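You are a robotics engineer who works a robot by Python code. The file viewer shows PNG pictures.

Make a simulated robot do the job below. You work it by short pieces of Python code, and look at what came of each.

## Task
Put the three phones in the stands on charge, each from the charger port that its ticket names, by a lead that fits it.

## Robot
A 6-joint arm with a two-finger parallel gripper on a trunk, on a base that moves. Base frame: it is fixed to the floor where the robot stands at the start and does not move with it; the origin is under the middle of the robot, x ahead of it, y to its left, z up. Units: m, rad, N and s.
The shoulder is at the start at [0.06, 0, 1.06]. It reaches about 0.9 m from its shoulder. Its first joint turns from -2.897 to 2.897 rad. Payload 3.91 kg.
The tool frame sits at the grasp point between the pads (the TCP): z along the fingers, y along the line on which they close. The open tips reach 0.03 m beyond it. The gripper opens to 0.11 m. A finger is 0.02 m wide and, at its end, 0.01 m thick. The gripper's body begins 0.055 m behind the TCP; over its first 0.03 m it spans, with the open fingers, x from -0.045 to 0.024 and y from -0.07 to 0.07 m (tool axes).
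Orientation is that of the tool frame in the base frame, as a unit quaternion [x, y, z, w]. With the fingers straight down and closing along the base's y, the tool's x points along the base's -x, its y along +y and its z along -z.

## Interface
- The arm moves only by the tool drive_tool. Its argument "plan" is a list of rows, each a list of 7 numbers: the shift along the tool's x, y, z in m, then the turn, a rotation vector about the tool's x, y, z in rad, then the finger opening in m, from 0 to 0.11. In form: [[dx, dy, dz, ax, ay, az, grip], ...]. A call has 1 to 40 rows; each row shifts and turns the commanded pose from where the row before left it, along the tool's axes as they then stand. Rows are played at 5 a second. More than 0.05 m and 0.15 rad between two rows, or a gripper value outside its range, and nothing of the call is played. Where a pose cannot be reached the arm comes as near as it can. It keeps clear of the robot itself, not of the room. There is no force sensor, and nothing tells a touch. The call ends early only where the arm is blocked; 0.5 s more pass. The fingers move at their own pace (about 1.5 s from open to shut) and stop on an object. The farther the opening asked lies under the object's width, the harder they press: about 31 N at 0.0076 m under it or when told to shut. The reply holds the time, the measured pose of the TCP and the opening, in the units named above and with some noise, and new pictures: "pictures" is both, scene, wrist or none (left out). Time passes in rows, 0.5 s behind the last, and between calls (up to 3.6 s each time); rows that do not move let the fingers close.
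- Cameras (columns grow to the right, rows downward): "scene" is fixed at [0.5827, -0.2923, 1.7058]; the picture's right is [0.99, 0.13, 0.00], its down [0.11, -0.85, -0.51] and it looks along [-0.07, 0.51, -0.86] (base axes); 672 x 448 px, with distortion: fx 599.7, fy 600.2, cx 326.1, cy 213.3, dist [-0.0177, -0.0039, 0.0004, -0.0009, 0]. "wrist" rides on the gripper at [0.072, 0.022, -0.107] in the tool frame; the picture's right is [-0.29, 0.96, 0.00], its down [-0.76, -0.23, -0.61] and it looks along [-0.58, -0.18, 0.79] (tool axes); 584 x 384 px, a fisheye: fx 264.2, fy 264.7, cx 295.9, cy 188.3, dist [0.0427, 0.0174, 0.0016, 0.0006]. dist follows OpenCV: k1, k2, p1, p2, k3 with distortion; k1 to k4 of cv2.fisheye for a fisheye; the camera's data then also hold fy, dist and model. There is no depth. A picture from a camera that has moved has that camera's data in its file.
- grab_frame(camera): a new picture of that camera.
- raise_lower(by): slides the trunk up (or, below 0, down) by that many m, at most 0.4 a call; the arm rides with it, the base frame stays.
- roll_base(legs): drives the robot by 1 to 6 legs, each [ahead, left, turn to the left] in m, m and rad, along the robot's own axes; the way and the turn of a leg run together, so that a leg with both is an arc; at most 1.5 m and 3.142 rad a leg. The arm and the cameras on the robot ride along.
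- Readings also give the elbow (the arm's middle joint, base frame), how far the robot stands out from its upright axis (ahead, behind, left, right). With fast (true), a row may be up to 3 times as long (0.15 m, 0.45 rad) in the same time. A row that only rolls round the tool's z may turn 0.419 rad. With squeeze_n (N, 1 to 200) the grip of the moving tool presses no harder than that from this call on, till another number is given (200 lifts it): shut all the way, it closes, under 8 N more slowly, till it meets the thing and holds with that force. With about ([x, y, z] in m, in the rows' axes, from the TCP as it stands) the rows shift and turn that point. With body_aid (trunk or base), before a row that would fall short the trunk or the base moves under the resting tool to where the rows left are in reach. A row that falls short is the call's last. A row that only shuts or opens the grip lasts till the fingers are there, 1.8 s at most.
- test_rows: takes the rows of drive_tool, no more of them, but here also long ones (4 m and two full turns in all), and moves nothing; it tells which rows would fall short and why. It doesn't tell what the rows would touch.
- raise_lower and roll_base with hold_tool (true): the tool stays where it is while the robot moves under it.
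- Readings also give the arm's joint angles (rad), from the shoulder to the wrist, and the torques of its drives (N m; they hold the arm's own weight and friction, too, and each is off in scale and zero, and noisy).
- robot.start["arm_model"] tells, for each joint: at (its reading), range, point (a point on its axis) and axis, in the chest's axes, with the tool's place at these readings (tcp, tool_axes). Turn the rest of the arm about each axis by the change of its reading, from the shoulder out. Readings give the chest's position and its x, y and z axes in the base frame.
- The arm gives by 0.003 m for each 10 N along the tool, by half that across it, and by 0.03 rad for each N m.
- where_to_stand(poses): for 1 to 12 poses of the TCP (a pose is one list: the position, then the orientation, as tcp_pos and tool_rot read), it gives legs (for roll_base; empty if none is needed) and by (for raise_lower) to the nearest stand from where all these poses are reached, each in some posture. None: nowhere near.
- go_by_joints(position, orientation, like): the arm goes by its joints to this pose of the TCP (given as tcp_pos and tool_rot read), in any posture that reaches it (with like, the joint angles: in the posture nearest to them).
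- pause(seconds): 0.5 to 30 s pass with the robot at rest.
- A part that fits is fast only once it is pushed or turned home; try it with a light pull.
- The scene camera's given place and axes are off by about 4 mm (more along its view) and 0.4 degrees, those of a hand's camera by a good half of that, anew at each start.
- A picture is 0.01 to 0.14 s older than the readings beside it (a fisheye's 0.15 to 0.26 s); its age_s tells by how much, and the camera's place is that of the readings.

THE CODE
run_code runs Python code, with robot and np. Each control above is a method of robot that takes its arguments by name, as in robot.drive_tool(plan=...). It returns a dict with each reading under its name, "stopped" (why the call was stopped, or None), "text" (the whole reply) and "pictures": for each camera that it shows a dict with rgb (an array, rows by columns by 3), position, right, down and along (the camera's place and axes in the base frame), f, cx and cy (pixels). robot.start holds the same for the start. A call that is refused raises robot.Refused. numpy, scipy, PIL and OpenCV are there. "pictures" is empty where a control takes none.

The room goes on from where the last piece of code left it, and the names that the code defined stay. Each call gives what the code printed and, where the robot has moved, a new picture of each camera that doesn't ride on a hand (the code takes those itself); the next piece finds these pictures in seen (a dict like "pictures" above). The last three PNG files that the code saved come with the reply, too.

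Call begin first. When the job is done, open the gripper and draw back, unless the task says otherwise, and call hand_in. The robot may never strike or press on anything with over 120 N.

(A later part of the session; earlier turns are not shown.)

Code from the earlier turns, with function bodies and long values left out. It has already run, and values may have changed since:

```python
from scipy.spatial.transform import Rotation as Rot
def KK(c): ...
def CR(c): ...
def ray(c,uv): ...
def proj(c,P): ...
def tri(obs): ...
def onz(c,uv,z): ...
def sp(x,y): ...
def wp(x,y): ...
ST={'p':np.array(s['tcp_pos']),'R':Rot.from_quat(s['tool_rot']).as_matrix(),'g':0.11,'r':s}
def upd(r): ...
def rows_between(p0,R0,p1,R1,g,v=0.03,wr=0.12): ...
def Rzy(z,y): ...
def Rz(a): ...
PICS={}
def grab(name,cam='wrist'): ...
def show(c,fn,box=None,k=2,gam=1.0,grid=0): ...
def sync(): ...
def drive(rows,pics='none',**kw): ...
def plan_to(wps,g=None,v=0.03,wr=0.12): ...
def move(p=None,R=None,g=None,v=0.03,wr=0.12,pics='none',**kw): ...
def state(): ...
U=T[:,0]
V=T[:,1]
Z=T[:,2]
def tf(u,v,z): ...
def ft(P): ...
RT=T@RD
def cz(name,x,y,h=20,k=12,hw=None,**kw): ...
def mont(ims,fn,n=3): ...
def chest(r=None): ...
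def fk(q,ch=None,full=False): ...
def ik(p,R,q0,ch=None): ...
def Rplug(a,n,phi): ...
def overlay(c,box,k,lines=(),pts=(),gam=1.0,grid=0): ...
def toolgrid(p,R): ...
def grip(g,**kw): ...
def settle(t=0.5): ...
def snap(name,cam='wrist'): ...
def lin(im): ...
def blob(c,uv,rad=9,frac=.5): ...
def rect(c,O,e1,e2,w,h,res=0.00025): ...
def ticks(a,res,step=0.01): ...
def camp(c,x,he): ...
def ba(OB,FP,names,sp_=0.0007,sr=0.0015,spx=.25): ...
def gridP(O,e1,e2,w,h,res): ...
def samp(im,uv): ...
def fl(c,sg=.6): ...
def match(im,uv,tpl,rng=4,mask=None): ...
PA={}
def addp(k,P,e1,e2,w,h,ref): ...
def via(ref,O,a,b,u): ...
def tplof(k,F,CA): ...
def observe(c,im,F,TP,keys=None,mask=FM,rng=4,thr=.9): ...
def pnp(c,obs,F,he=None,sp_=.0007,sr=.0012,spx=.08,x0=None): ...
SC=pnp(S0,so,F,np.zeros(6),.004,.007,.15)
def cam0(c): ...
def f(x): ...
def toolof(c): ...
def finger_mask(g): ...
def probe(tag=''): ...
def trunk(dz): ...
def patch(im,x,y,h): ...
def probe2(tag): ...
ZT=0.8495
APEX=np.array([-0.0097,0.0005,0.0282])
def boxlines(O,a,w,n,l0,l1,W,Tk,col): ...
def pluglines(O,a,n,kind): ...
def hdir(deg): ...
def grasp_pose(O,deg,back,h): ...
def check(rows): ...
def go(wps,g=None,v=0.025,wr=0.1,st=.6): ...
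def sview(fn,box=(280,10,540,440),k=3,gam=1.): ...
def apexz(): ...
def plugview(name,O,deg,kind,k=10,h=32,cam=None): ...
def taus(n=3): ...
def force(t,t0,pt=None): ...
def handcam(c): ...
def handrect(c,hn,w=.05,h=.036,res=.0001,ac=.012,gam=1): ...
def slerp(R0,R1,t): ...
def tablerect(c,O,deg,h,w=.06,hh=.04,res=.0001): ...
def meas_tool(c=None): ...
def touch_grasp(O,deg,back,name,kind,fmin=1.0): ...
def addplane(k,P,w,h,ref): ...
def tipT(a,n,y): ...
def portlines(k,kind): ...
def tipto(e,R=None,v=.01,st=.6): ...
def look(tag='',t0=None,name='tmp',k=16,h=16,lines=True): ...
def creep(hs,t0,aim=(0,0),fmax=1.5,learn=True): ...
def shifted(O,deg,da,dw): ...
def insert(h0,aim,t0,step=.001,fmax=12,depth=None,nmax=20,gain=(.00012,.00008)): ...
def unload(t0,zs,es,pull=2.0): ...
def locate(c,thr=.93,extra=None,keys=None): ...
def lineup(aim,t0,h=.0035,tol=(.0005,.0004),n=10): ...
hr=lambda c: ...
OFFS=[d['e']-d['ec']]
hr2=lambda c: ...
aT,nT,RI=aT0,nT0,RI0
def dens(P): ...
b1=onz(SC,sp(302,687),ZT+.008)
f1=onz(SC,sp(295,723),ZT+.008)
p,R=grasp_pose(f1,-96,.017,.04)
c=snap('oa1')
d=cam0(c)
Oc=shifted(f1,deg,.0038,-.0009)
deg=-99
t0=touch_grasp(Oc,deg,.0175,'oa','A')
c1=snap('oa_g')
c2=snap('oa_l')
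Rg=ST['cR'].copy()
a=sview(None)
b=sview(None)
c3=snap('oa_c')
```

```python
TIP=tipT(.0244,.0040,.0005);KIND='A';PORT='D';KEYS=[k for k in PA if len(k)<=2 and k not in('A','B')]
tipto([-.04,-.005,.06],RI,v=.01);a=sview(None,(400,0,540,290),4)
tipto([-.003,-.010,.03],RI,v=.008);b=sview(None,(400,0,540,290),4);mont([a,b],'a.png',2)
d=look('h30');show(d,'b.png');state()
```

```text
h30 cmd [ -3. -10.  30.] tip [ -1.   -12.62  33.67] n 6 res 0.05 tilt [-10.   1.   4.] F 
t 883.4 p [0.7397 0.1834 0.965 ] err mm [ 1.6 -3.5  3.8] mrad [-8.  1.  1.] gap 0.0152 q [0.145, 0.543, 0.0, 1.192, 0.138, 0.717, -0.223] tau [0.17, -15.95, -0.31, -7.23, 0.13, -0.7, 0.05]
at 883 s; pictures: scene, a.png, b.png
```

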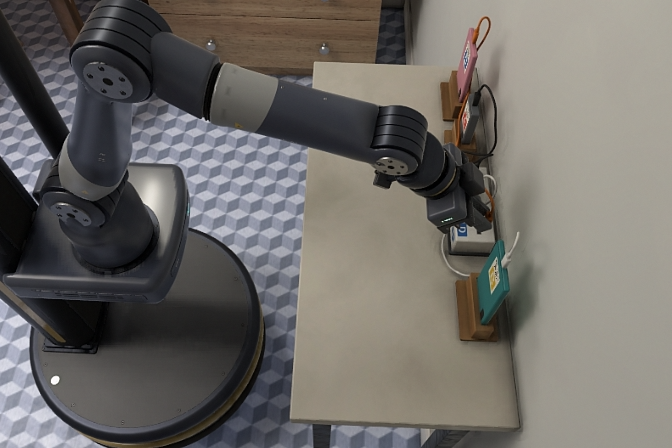

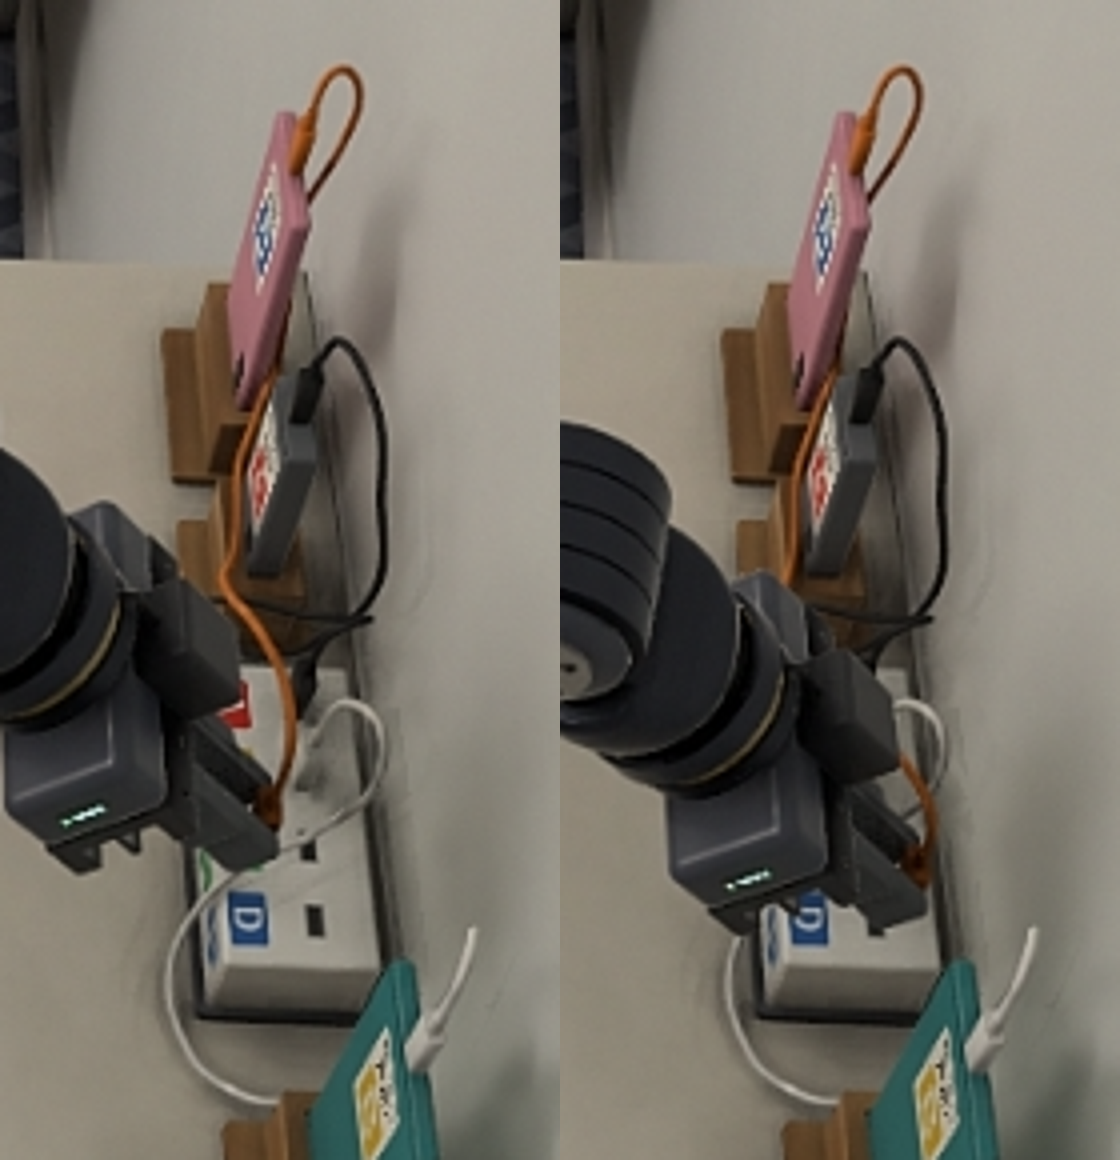

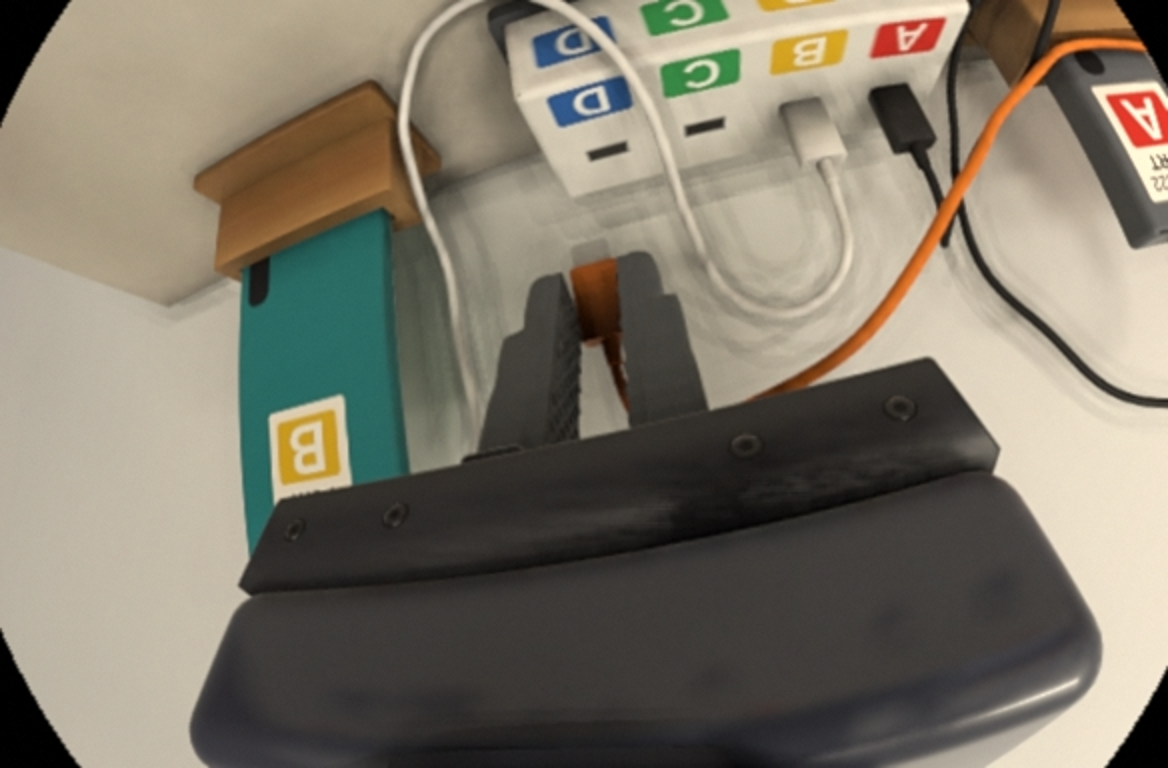

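```python
print(PORT,KIND,TIP, OFFS if 'OFFS' in globals() else None)
print(state())
```

```text
D A [0.009  0.0005 0.0443] [array([ 0.0014, -0.0012, -0.    ]), array([ 0.0016, -0.0022,  0.0006]), array([ 0.0016, -0.0018,  0.0009]), array([ 0.0015, -0.0016,  0.0003]), array([ 0.0026, -0.0016,  0.0002]), array([ 0.0025, -0.0016,  0.0002]), array([ 0.002 , -0.0012, -0.0002]), array([ 0.0021, -0.001 ,  0.0006]), array([ 0.002 , -0.0008,  0.0011]), array([ 0.0019, -0.0007,  0.0011]), array([ 0.0021, -0.0016,  0.0012]), array([ 0.0013, -0.0016,  0.0006]), array([ 0.0021, -0.0007,  0.0005])]
t 883.4 p [0.7397 0.1834 0.965 ] err mm [ 1.6 -3.5  3.8] mrad [-8.  1.  1.] gap 0.0152 q [0.145, 0.543, 0.0, 1.192, 0.138, 0.717, -0.223] tau [0.17, -15.95, -0.31, -7.23, 0.13, -0.7, 0.05]
None
at 883 s; pictures: none, as the robot has not moved
```

```python
d=look('now',None)
c=snap('n0');show(c,'w.png',None,2)
d['im'].save('o.png') if hasattr(d['im'],'save') else print(type(d['im']))
sview('a.png')
```

```text
now cmd [ -3. -10.  30.] tip [ -1.   -12.62  33.68] n 6 res 0.05 tilt [-10.   1.   4.] F 
<class 'numpy.ndarray'>
at 883 s; pictures: w.png, a.png
```

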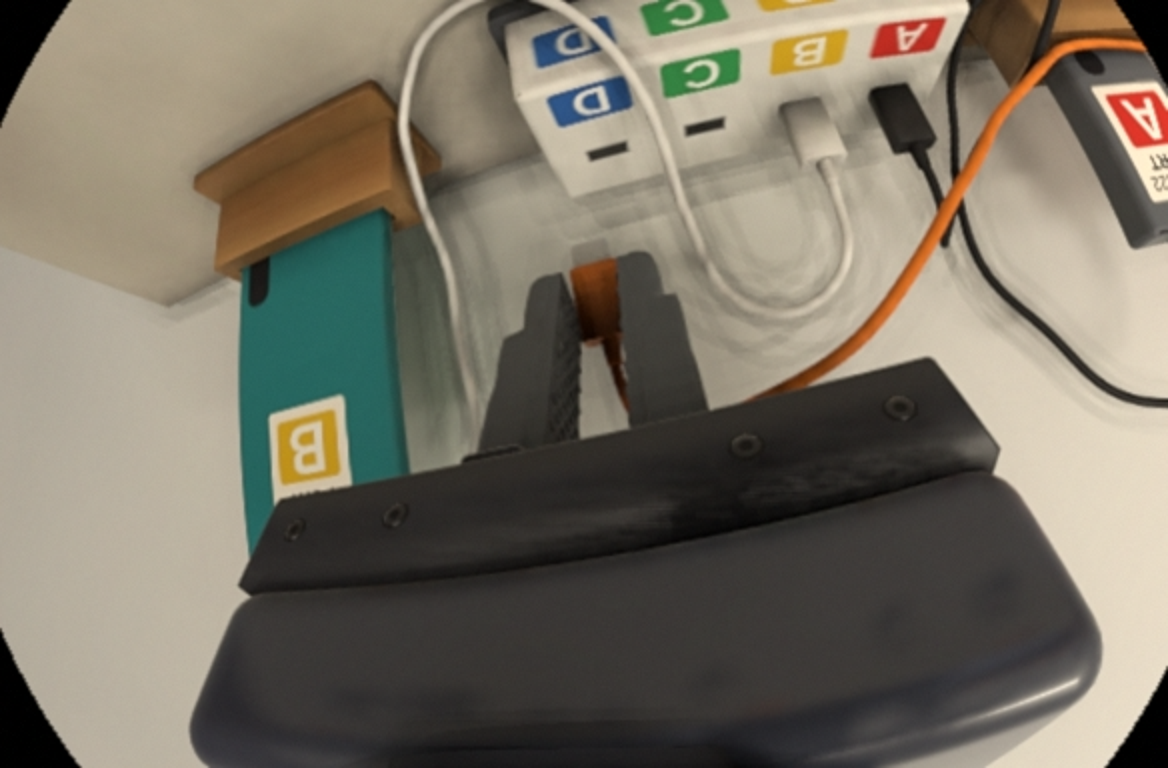

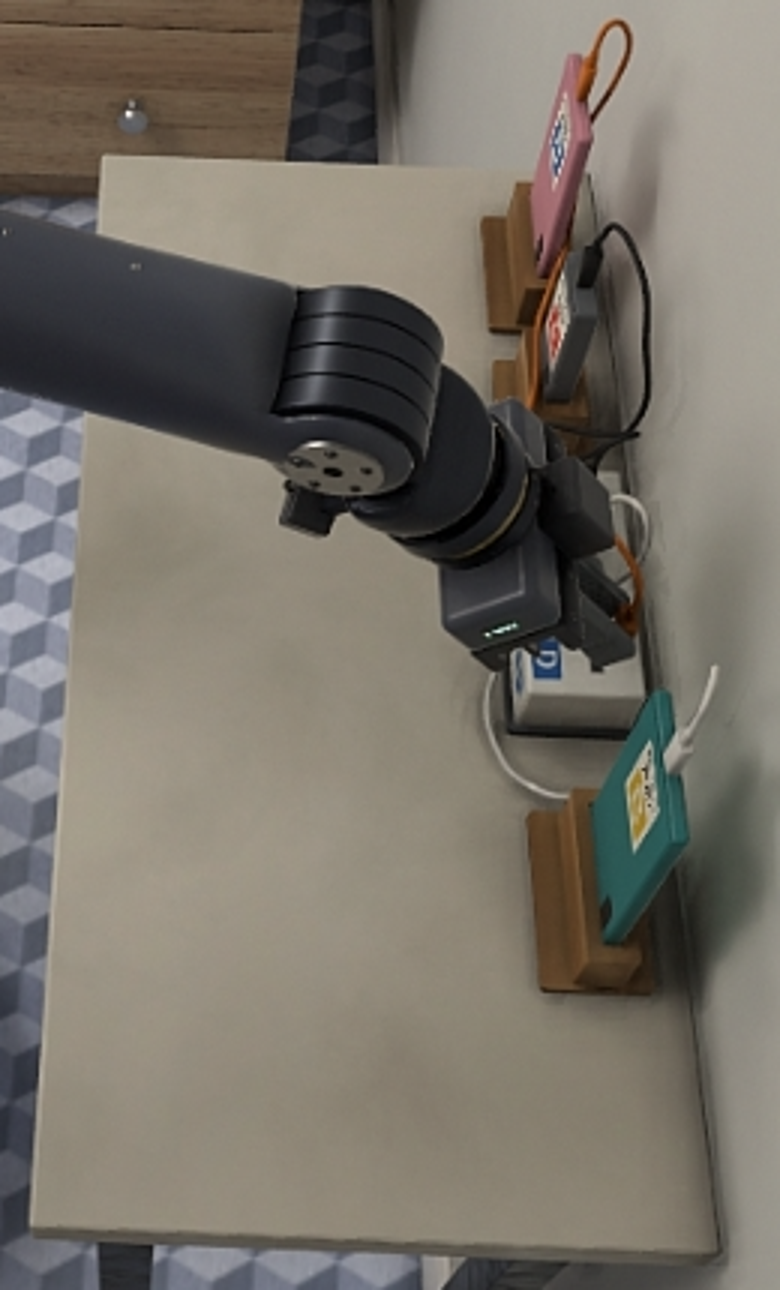

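```python
off=d['e']-d['ec']
R1=Rot.from_rotvec(U*0.008).as_matrix()@ST['cR']
tipto(np.array([0,-.008,.014])-off,R=R1,v=.008);d=look('a');off=d['e']-d['ec']
show(d,'w1.png',None,2)
tipto(np.array([0,0,.010])-off,v=.005);d1=look('b');OFFS=[d1['e']-d1['ec']]
show(d1,'w2.png',None,2)
mont([d1['im'],d1['raw']],'o.png',2)
```

```text
a cmd [-2.   -5.38 10.32] tip [-0.86 -7.7  12.66] n 8 res 0.06 tilt [-2.  2.  4.] F 
b cmd [-1.13  2.33  7.66] tip [ 0.63 -0.95  8.52] n 9 res 0.05 tilt [-1.  1.  5.] F
at 886 s; pictures: scene, w1.png, w2.png, o.png
```

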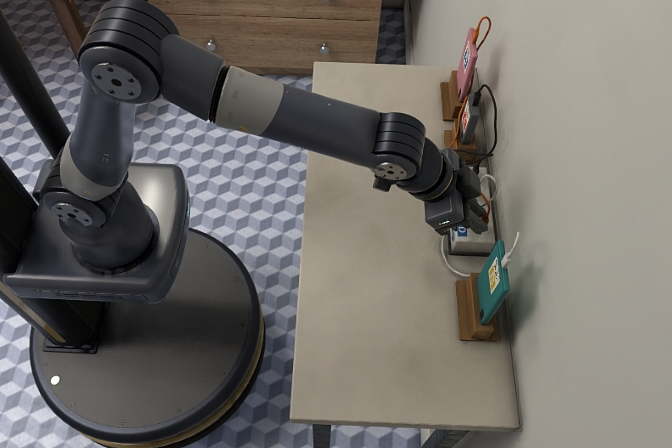

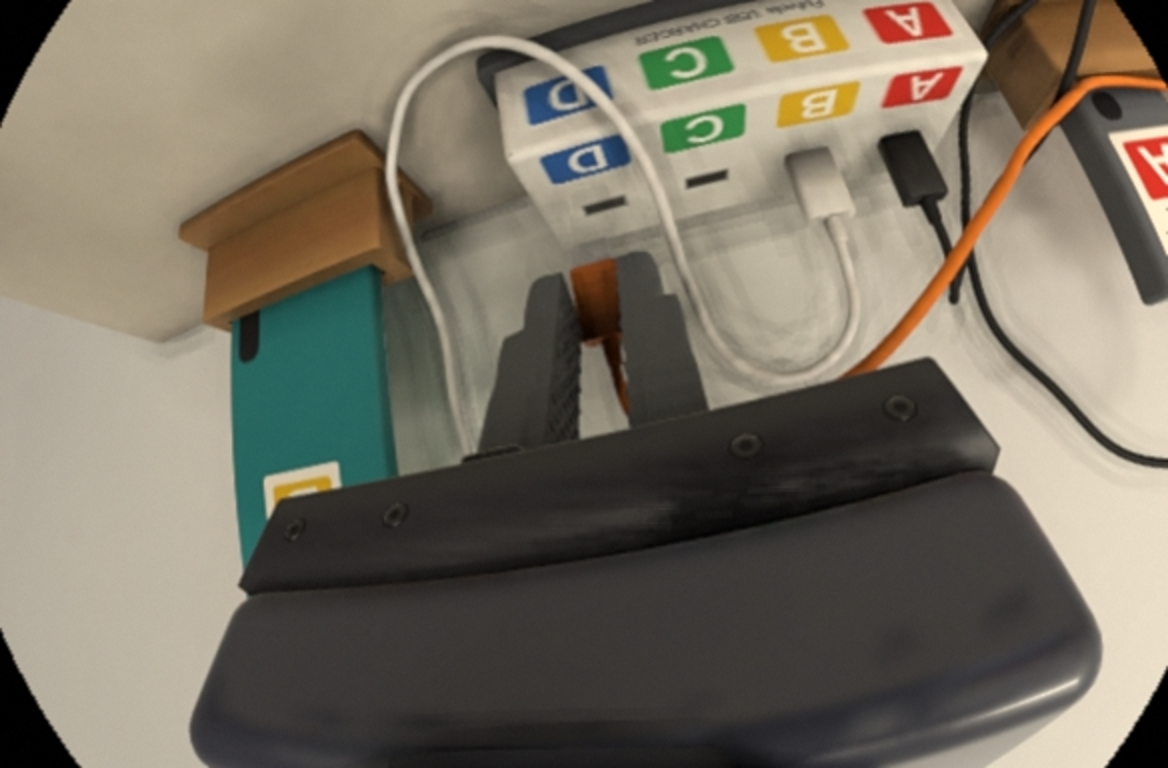

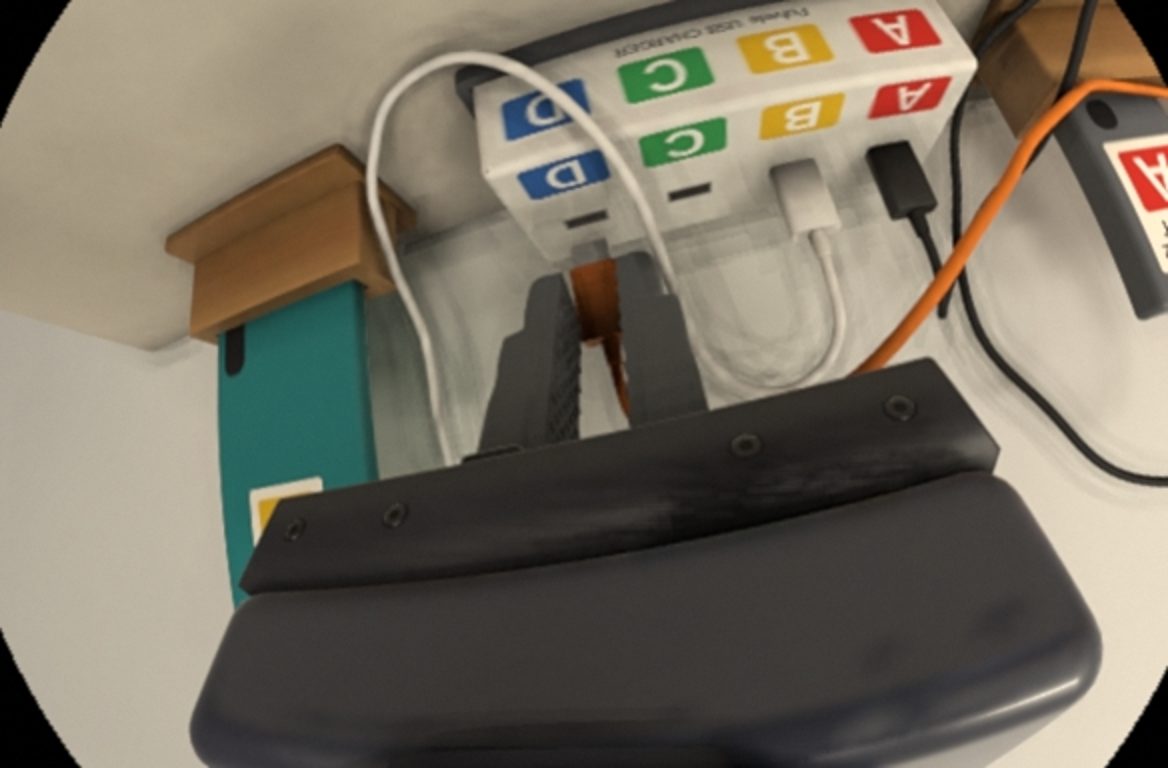

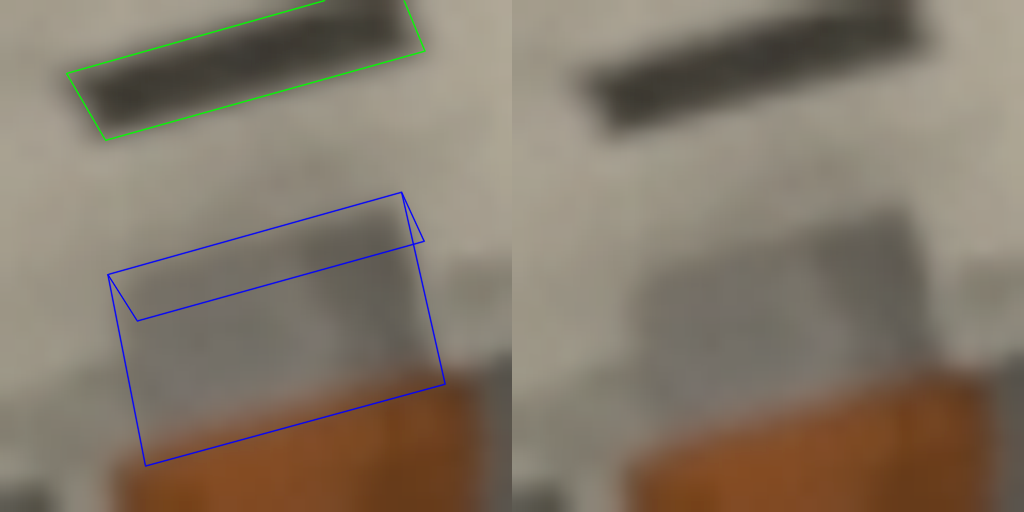

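```python
t0=taus(4)
ds=creep([.007,.005,.0035,.002,.001,0,-.001,-.002],t0)
mont([x['im'] for x in ds[-4:]]+[x['raw'] for x in ds[-4:]],'o.png',4)
show(ds[-1],'w.png',None,2)
```

```text
h7.0 cmd [-1.76  3.28  6.14] tip [-0.49  0.34  6.71] n 8 res 0.05 tilt [-1.  1.  5.] F [-0.  -0.   0.1]
h5.0 cmd [-1.51  3.11  4.28] tip [0.09 0.53 5.09] n 9 res 0.07 tilt [-1.  0.  4.] F [ 0.3  0.  -0. ]
h3.5 cmd [-1.54  2.93  2.76] tip [-0.43 -0.06  3.58] n 7 res 0.07 tilt [-2.  1.  3.] F [0.1 0.  0.1]
h2.0 cmd [-1.44  2.95  1.24] tip [-0.63  0.2   2.81] n 7 res 0.08 tilt [-2.  1.  2.] F [ 0.  -0.1  0.1]
h1.0 cmd [-1.31  2.91  0.07] tip [-0.06 -0.33  1.08] n 7 res 0.08 tilt [-1.  3.  2.] F [ 0.3 -0.2 -0.1]
h0.0 cmd [-1.21  2.9  -0.95] tip [ 0.3  -0.02  0.49] n 6 res 0.05 tilt [-2.  4.  2.] F [-1.5 -0.5  0.7]
at 901 s; pictures: scene, w.png
```

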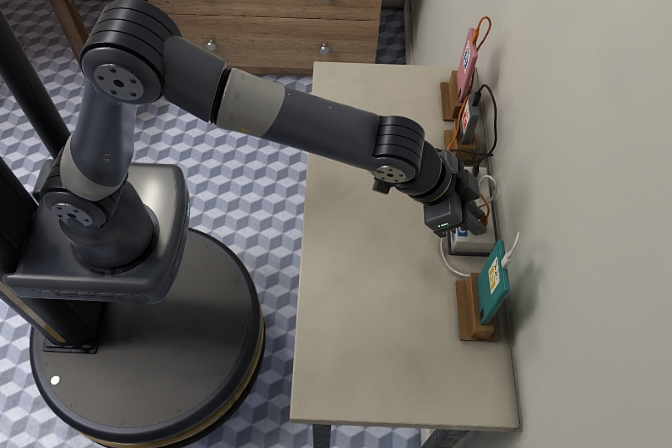

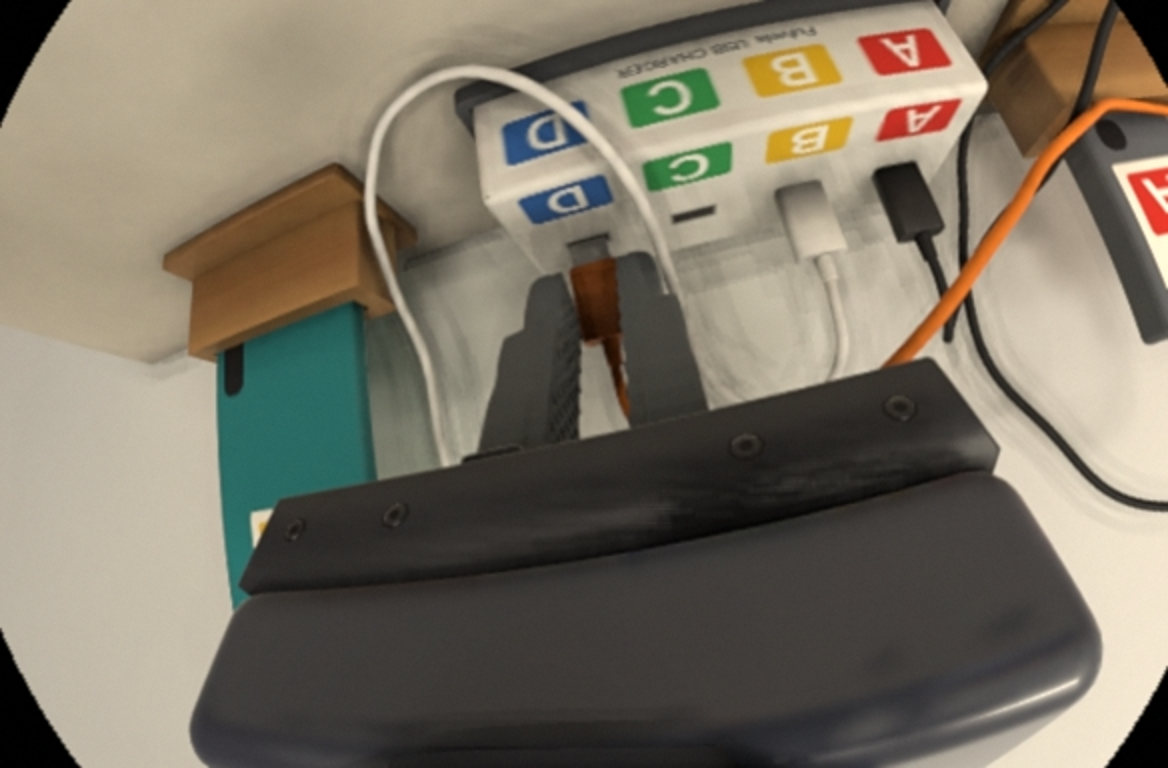

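```python
mont([x['im'] for x in ds[-2:]]+[x['raw'] for x in ds[-2:]],'o2.png',2)
```

```text
at 901 s; pictures: o2.png
```

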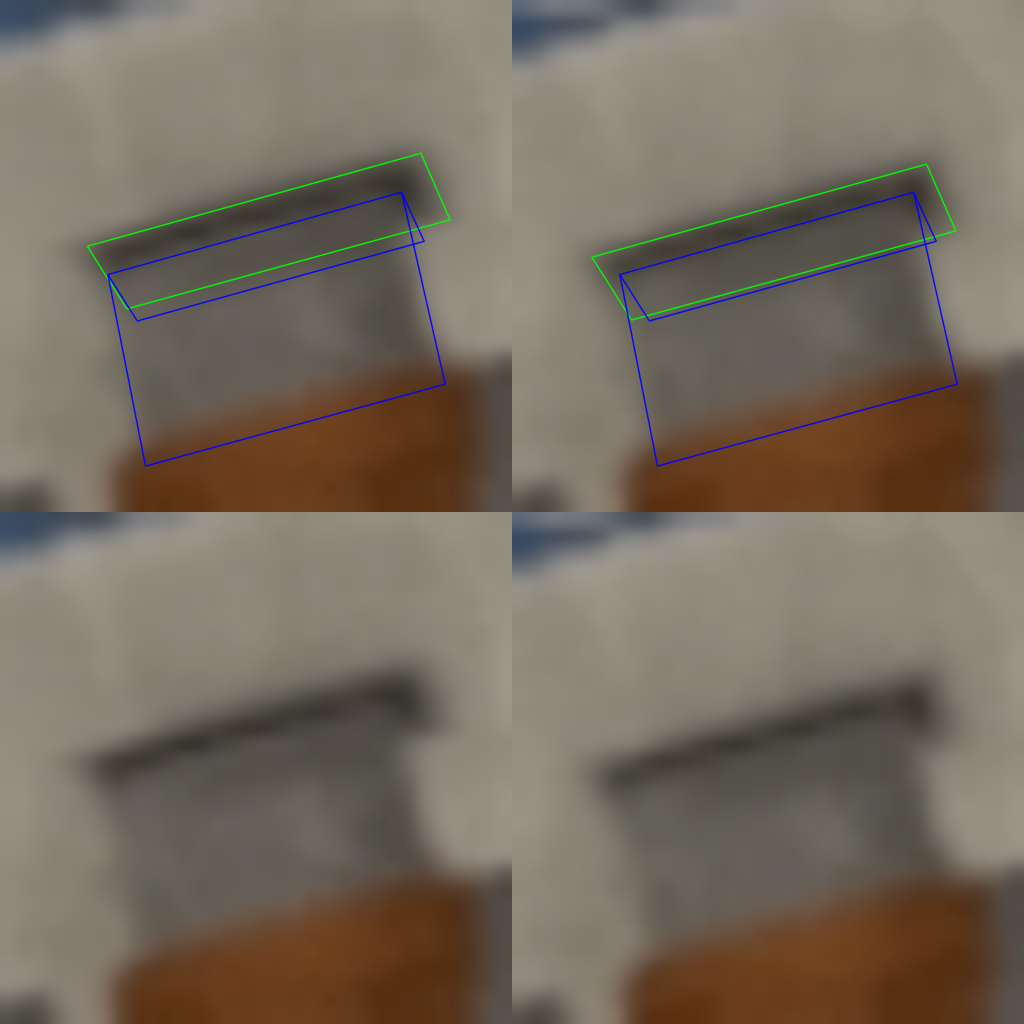

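```python
ds=insert(-.0005,(-.0006,0),t0,fmax=6,nmax=6)
mont([x['raw'] for x in ds[-4:]],'o2.png',2)
```

```text
h-0.5 aim -0.6 0.0 cmd [-1.81  2.9  -1.45] tip [0.17 0.1  0.24] n 5 res 0.02 tilt [-1. -1.  2.] F [ 0.9 -0.3  1.2]
h-1.5 aim -0.5 -0.0 cmd [-1.7   2.88 -2.45] tip [ 0.5  -0.08 -0.31] n 7 res 0.07 tilt [ 1. -2.  5.] F [1.  1.1 1.5]
h-2.5 aim -0.4 0.1 cmd [-1.58  2.97 -3.45] tip [ 0.53  0.26 -1.28] n 7 res 0.07 tilt [-3. -3.  3.] F [ 1.7 -2.2  2.4]
h-3.5 aim -0.2 -0.1 cmd [-1.38  2.8  -4.45] tip [ 0.51  0.47 -1.42] n 7 res 0.07 tilt [-1. -3.  4.] F [ 1.9 -1.3  2.3]
h-4.5 aim 0.1 -0.2 cmd [-1.15  2.7  -5.45] tip [ 0.53  0.59 -1.86] n 7 res 0.07 tilt [-1. -3.  4.] F [-0.7 -1.3  5.1]
h-6.0 aim -0.0 -0.3 cmd [-1.24  2.59 -6.95] tip [ 0.38  0.38 -2.55] n 7 res 0.07 tilt [ 0. -8.  4.] F [1.5 0.6 6.2]
at 913 s; pictures: scene, o2.png
```

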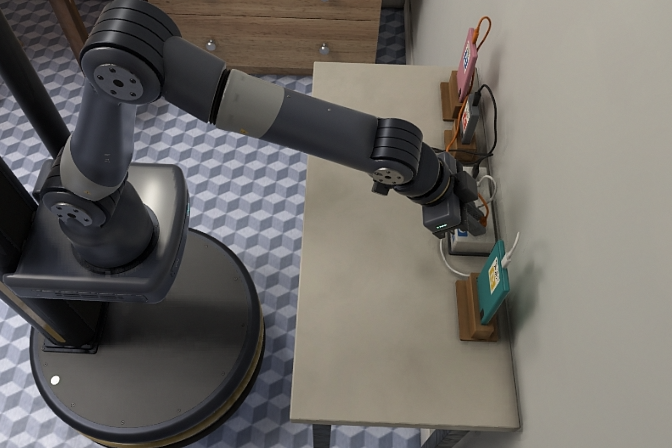

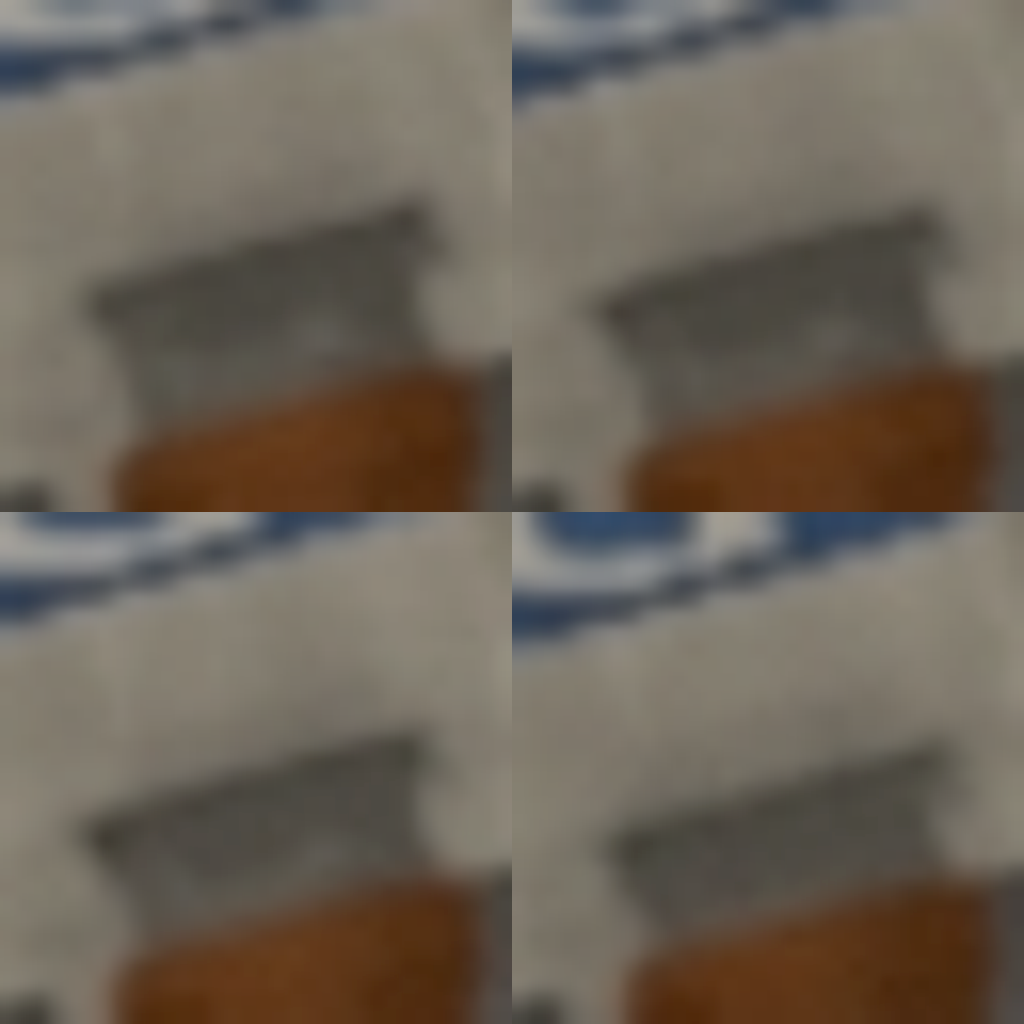

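```python
ds=insert(ST['h']-.0015,ST['aim'],t0,fmax=15,nmax=14)
mont([x['raw'] for x in ds[-4:]],'o2.png',2)
show(ds[-1],'w.png',None,2)
```

```text
h-7.5 aim 0.2 -0.3 cmd [-1.05  2.64 -8.45] tip [ 0.35  0.33 -2.78] n 7 res 0.07 tilt [  1. -10.   4.] F [1.7 0.8 6.9]
h-9.0 aim 0.4 -0.2 cmd [-0.85  2.71 -9.95] tip [ 0.43  0.23 -3.62] n 7 res 0.07 tilt [ 0. -9.  5.] F [-0.6  0.9  9.4]
h-10.5 aim 0.3 -0.1 cmd [ -0.92   2.78 -11.45] tip [ 0.47  0.27 -3.92] n 7 res 0.07 tilt [ -1. -14.   4.] F [ 1.2 -0.8 10.2]
h-12.0 aim 0.4 -0.2 cmd [ -0.77   2.72 -12.95] tip [ 0.27  0.34 -6.78] n 7 res 0.06 tilt [-1. -9.  3.] F [-0.4 -0.7  8.8]
h-13.5 aim 0.4 -0.2 cmd [ -0.82   2.67 -14.45] tip [ 0.17  0.32 -8.18] n 7 res 0.04 tilt [ -1. -11.   3.] F [-0.6 -1.3  9.5]
h-15.0 aim 0.3 -0.3 cmd [ -0.89   2.56 -15.95] tip [ 0.11  0.28 -8.24] n 7 res 0.04 tilt [ -0. -17.   5.] F [ 1.6  1.2 11.5]
h-16.5 aim 0.5 -0.2 cmd [ -0.7    2.66 -17.45] tip [ 0.14  0.27 -8.29] n 7 res 0.04 tilt [ -0. -17.   5.] F [-0.3  1.3 13. ]
h-18.0 aim 0.5 -0.1 cmd [ -0.74   2.76 -18.95] tip [ 0.11  0.25 -8.32] n 7 res 0.04 tilt [ -1. -18.   5.] F [-0.6  1.5 14.6]
h-19.5 aim 0.4 -0.0 cmd [ -0.81   2.88 -20.45] tip [ 0.1   0.19 -8.43] n 8 res 0.09 tilt [  1. -27.   4.] F [ 0.8  1.7 17.3]
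at 931 s; pictures: scene, o2.png, w.png
```

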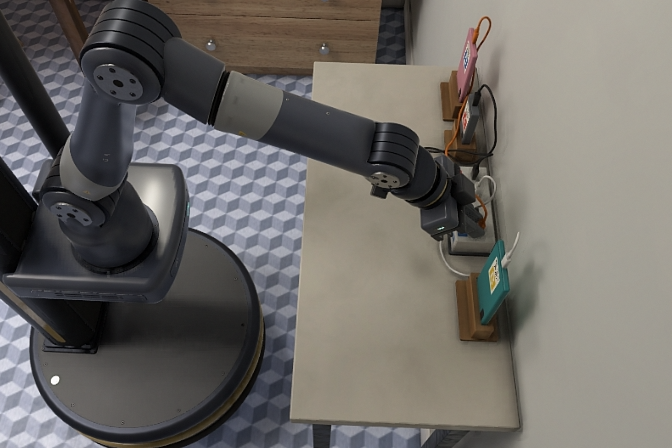

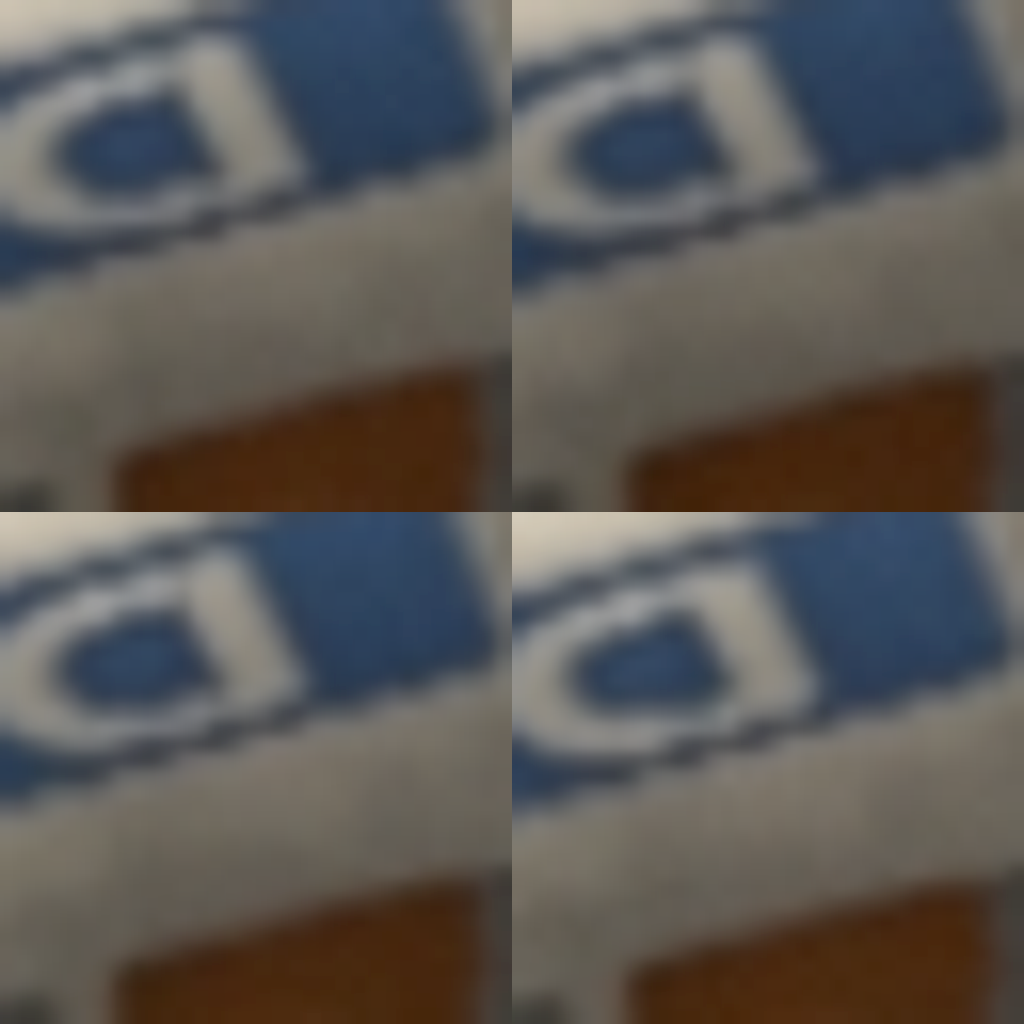

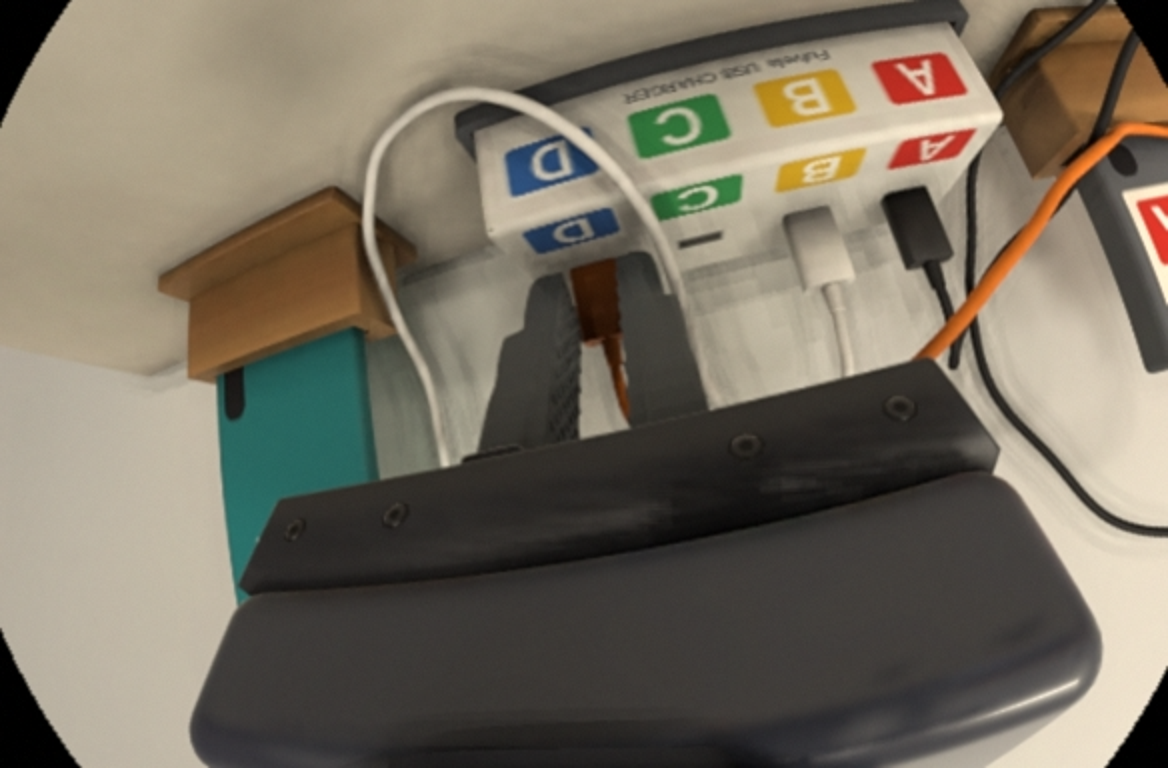

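```python
for x in (-.01,.01): print('finger corner above tip mm',np.round(1000*ft(ST['cR']@(np.array([x,0,.03])-TIP)),1))
d=unload(t0,-.0083,(.0002,.0002))
show(d,'w.png',(220,60,380,200),6)
```

```text
finger corner above tip mm [ 5.4 -0.7 23.2]
finger corner above tip mm [-9.9 -0.6 10.4]
unload cmd [ -0.86   3.06 -14.85] tip [ 0.07  0.21 -8.39] n 7 res 0.04 tilt [ -0. -11.   4.] F [-0.1  1.3  8.3]
unload cmd [-1.01  3.1  -9.25] tip [ 0.08  0.22 -8.32] n 7 res 0.04 tilt [-1.  4.  2.] F [-1.4 -0.4 -3. ]
rest cmd [ -1.01   3.1  -10.05] tip [ 0.15  0.23 -8.68] n 6 res 0.07 tilt [2. 5. 4.] F [-2.5  1.4 -1.9]
at 937 s; pictures: scene, w.png
```

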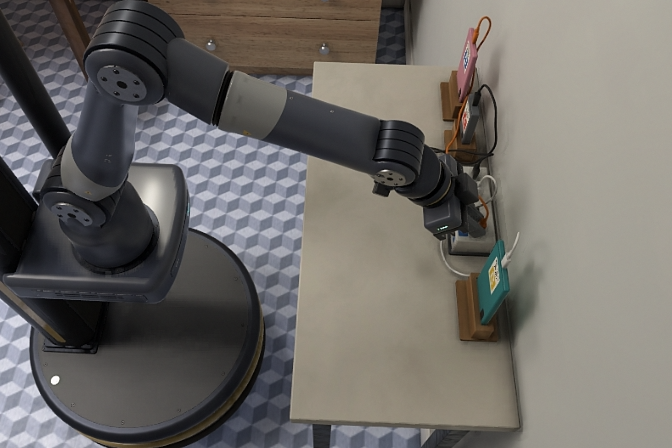

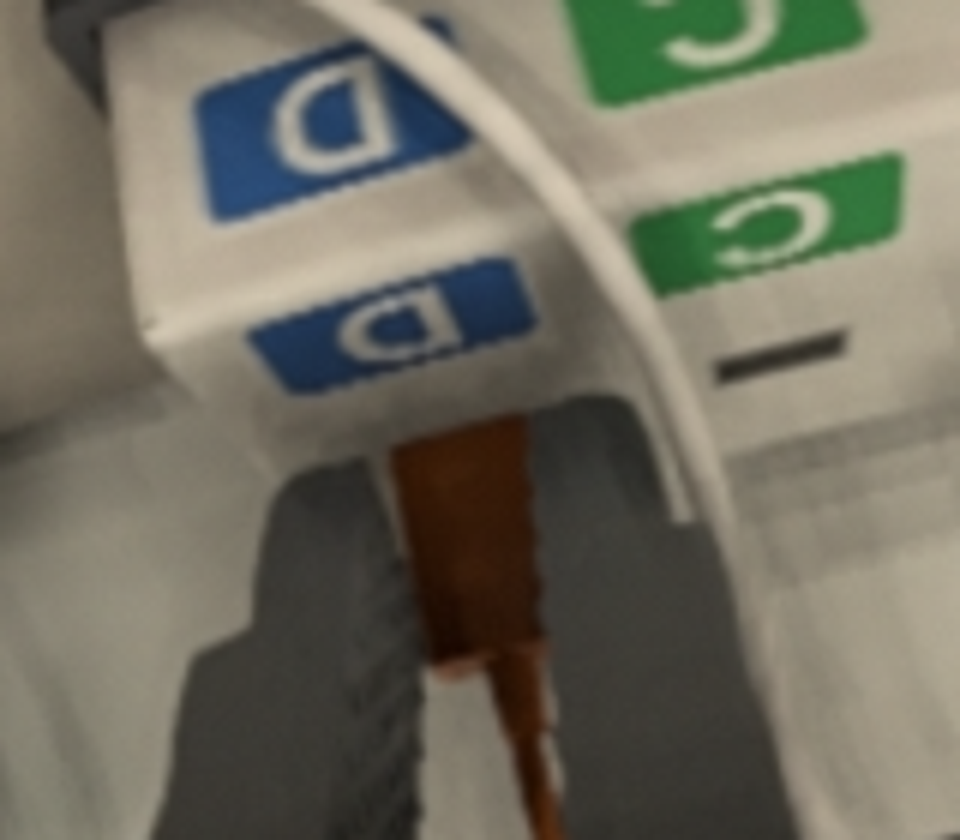

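```python
grip(.022);settle()
c=snap('r0');im0=show(c,None,(200,40,420,240),4)
go([(ST['cp']-.03*ST['cR'][:,2],None)],v=.006)
c=snap('r1');show(c,'w.png',None,2);state()
```

```text
t 941.0 p [0.7202 0.1959 0.9455] err mm [ 0.5 -1.8  1.4] mrad [-4. -2.  4.] gap 0.0218 q [0.129, 0.506, 0.0, 1.304, 0.15, 0.639, -0.222] tau [0.38, -14.93, -0.3, -7.35, 0.14, -0.7, 0.07]
at 941 s; pictures: scene, w.png
```

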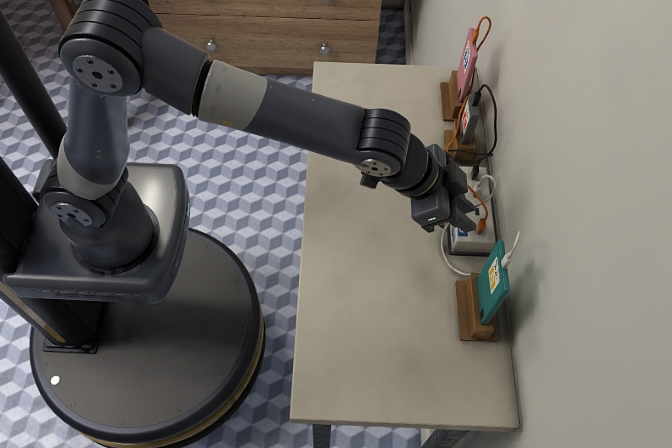

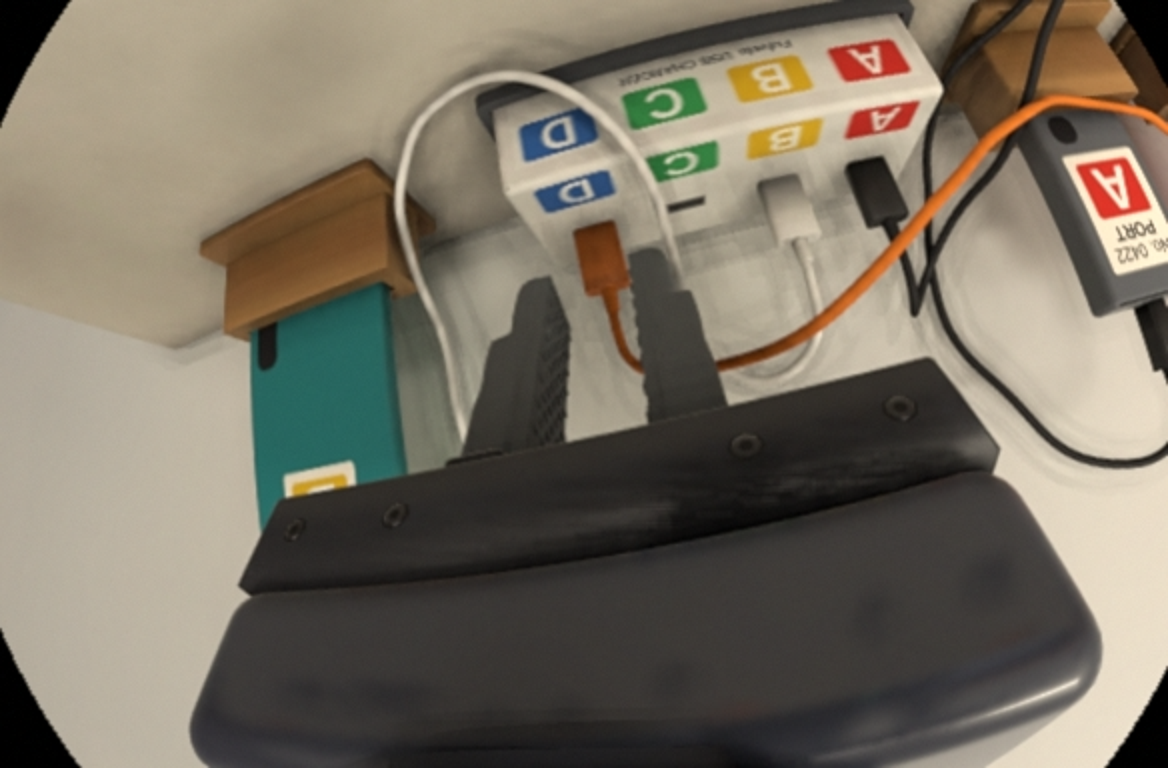

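```python
show(c,'z.png',(250,50,470,180),5)
go([(ST['cp']-.02*ST['cR'][:,2]-.02*U,None)],v=.01)
c=snap('r2');show(c,'w1.png',None,2)
go([(ST['cp']-.05*ST['cR'][:,2]-.02*U,None)],v=.02)
c=snap('r3');show(c,'w.png',None,2);state()
```

```text
t 944.7 p [0.6348 0.1867 1.0018] err mm [-0.3 -2.5  4.1] mrad [-4. -4.  5.] gap 0.0218 q [0.159, 0.241, 0.0, 1.487, 0.162, 0.726, -0.246] tau [0.12, -10.14, -0.38, -7.47, 0.15, -0.73, 0.05]
at 945 s; pictures: scene, z.png, w1.png, w.png
```

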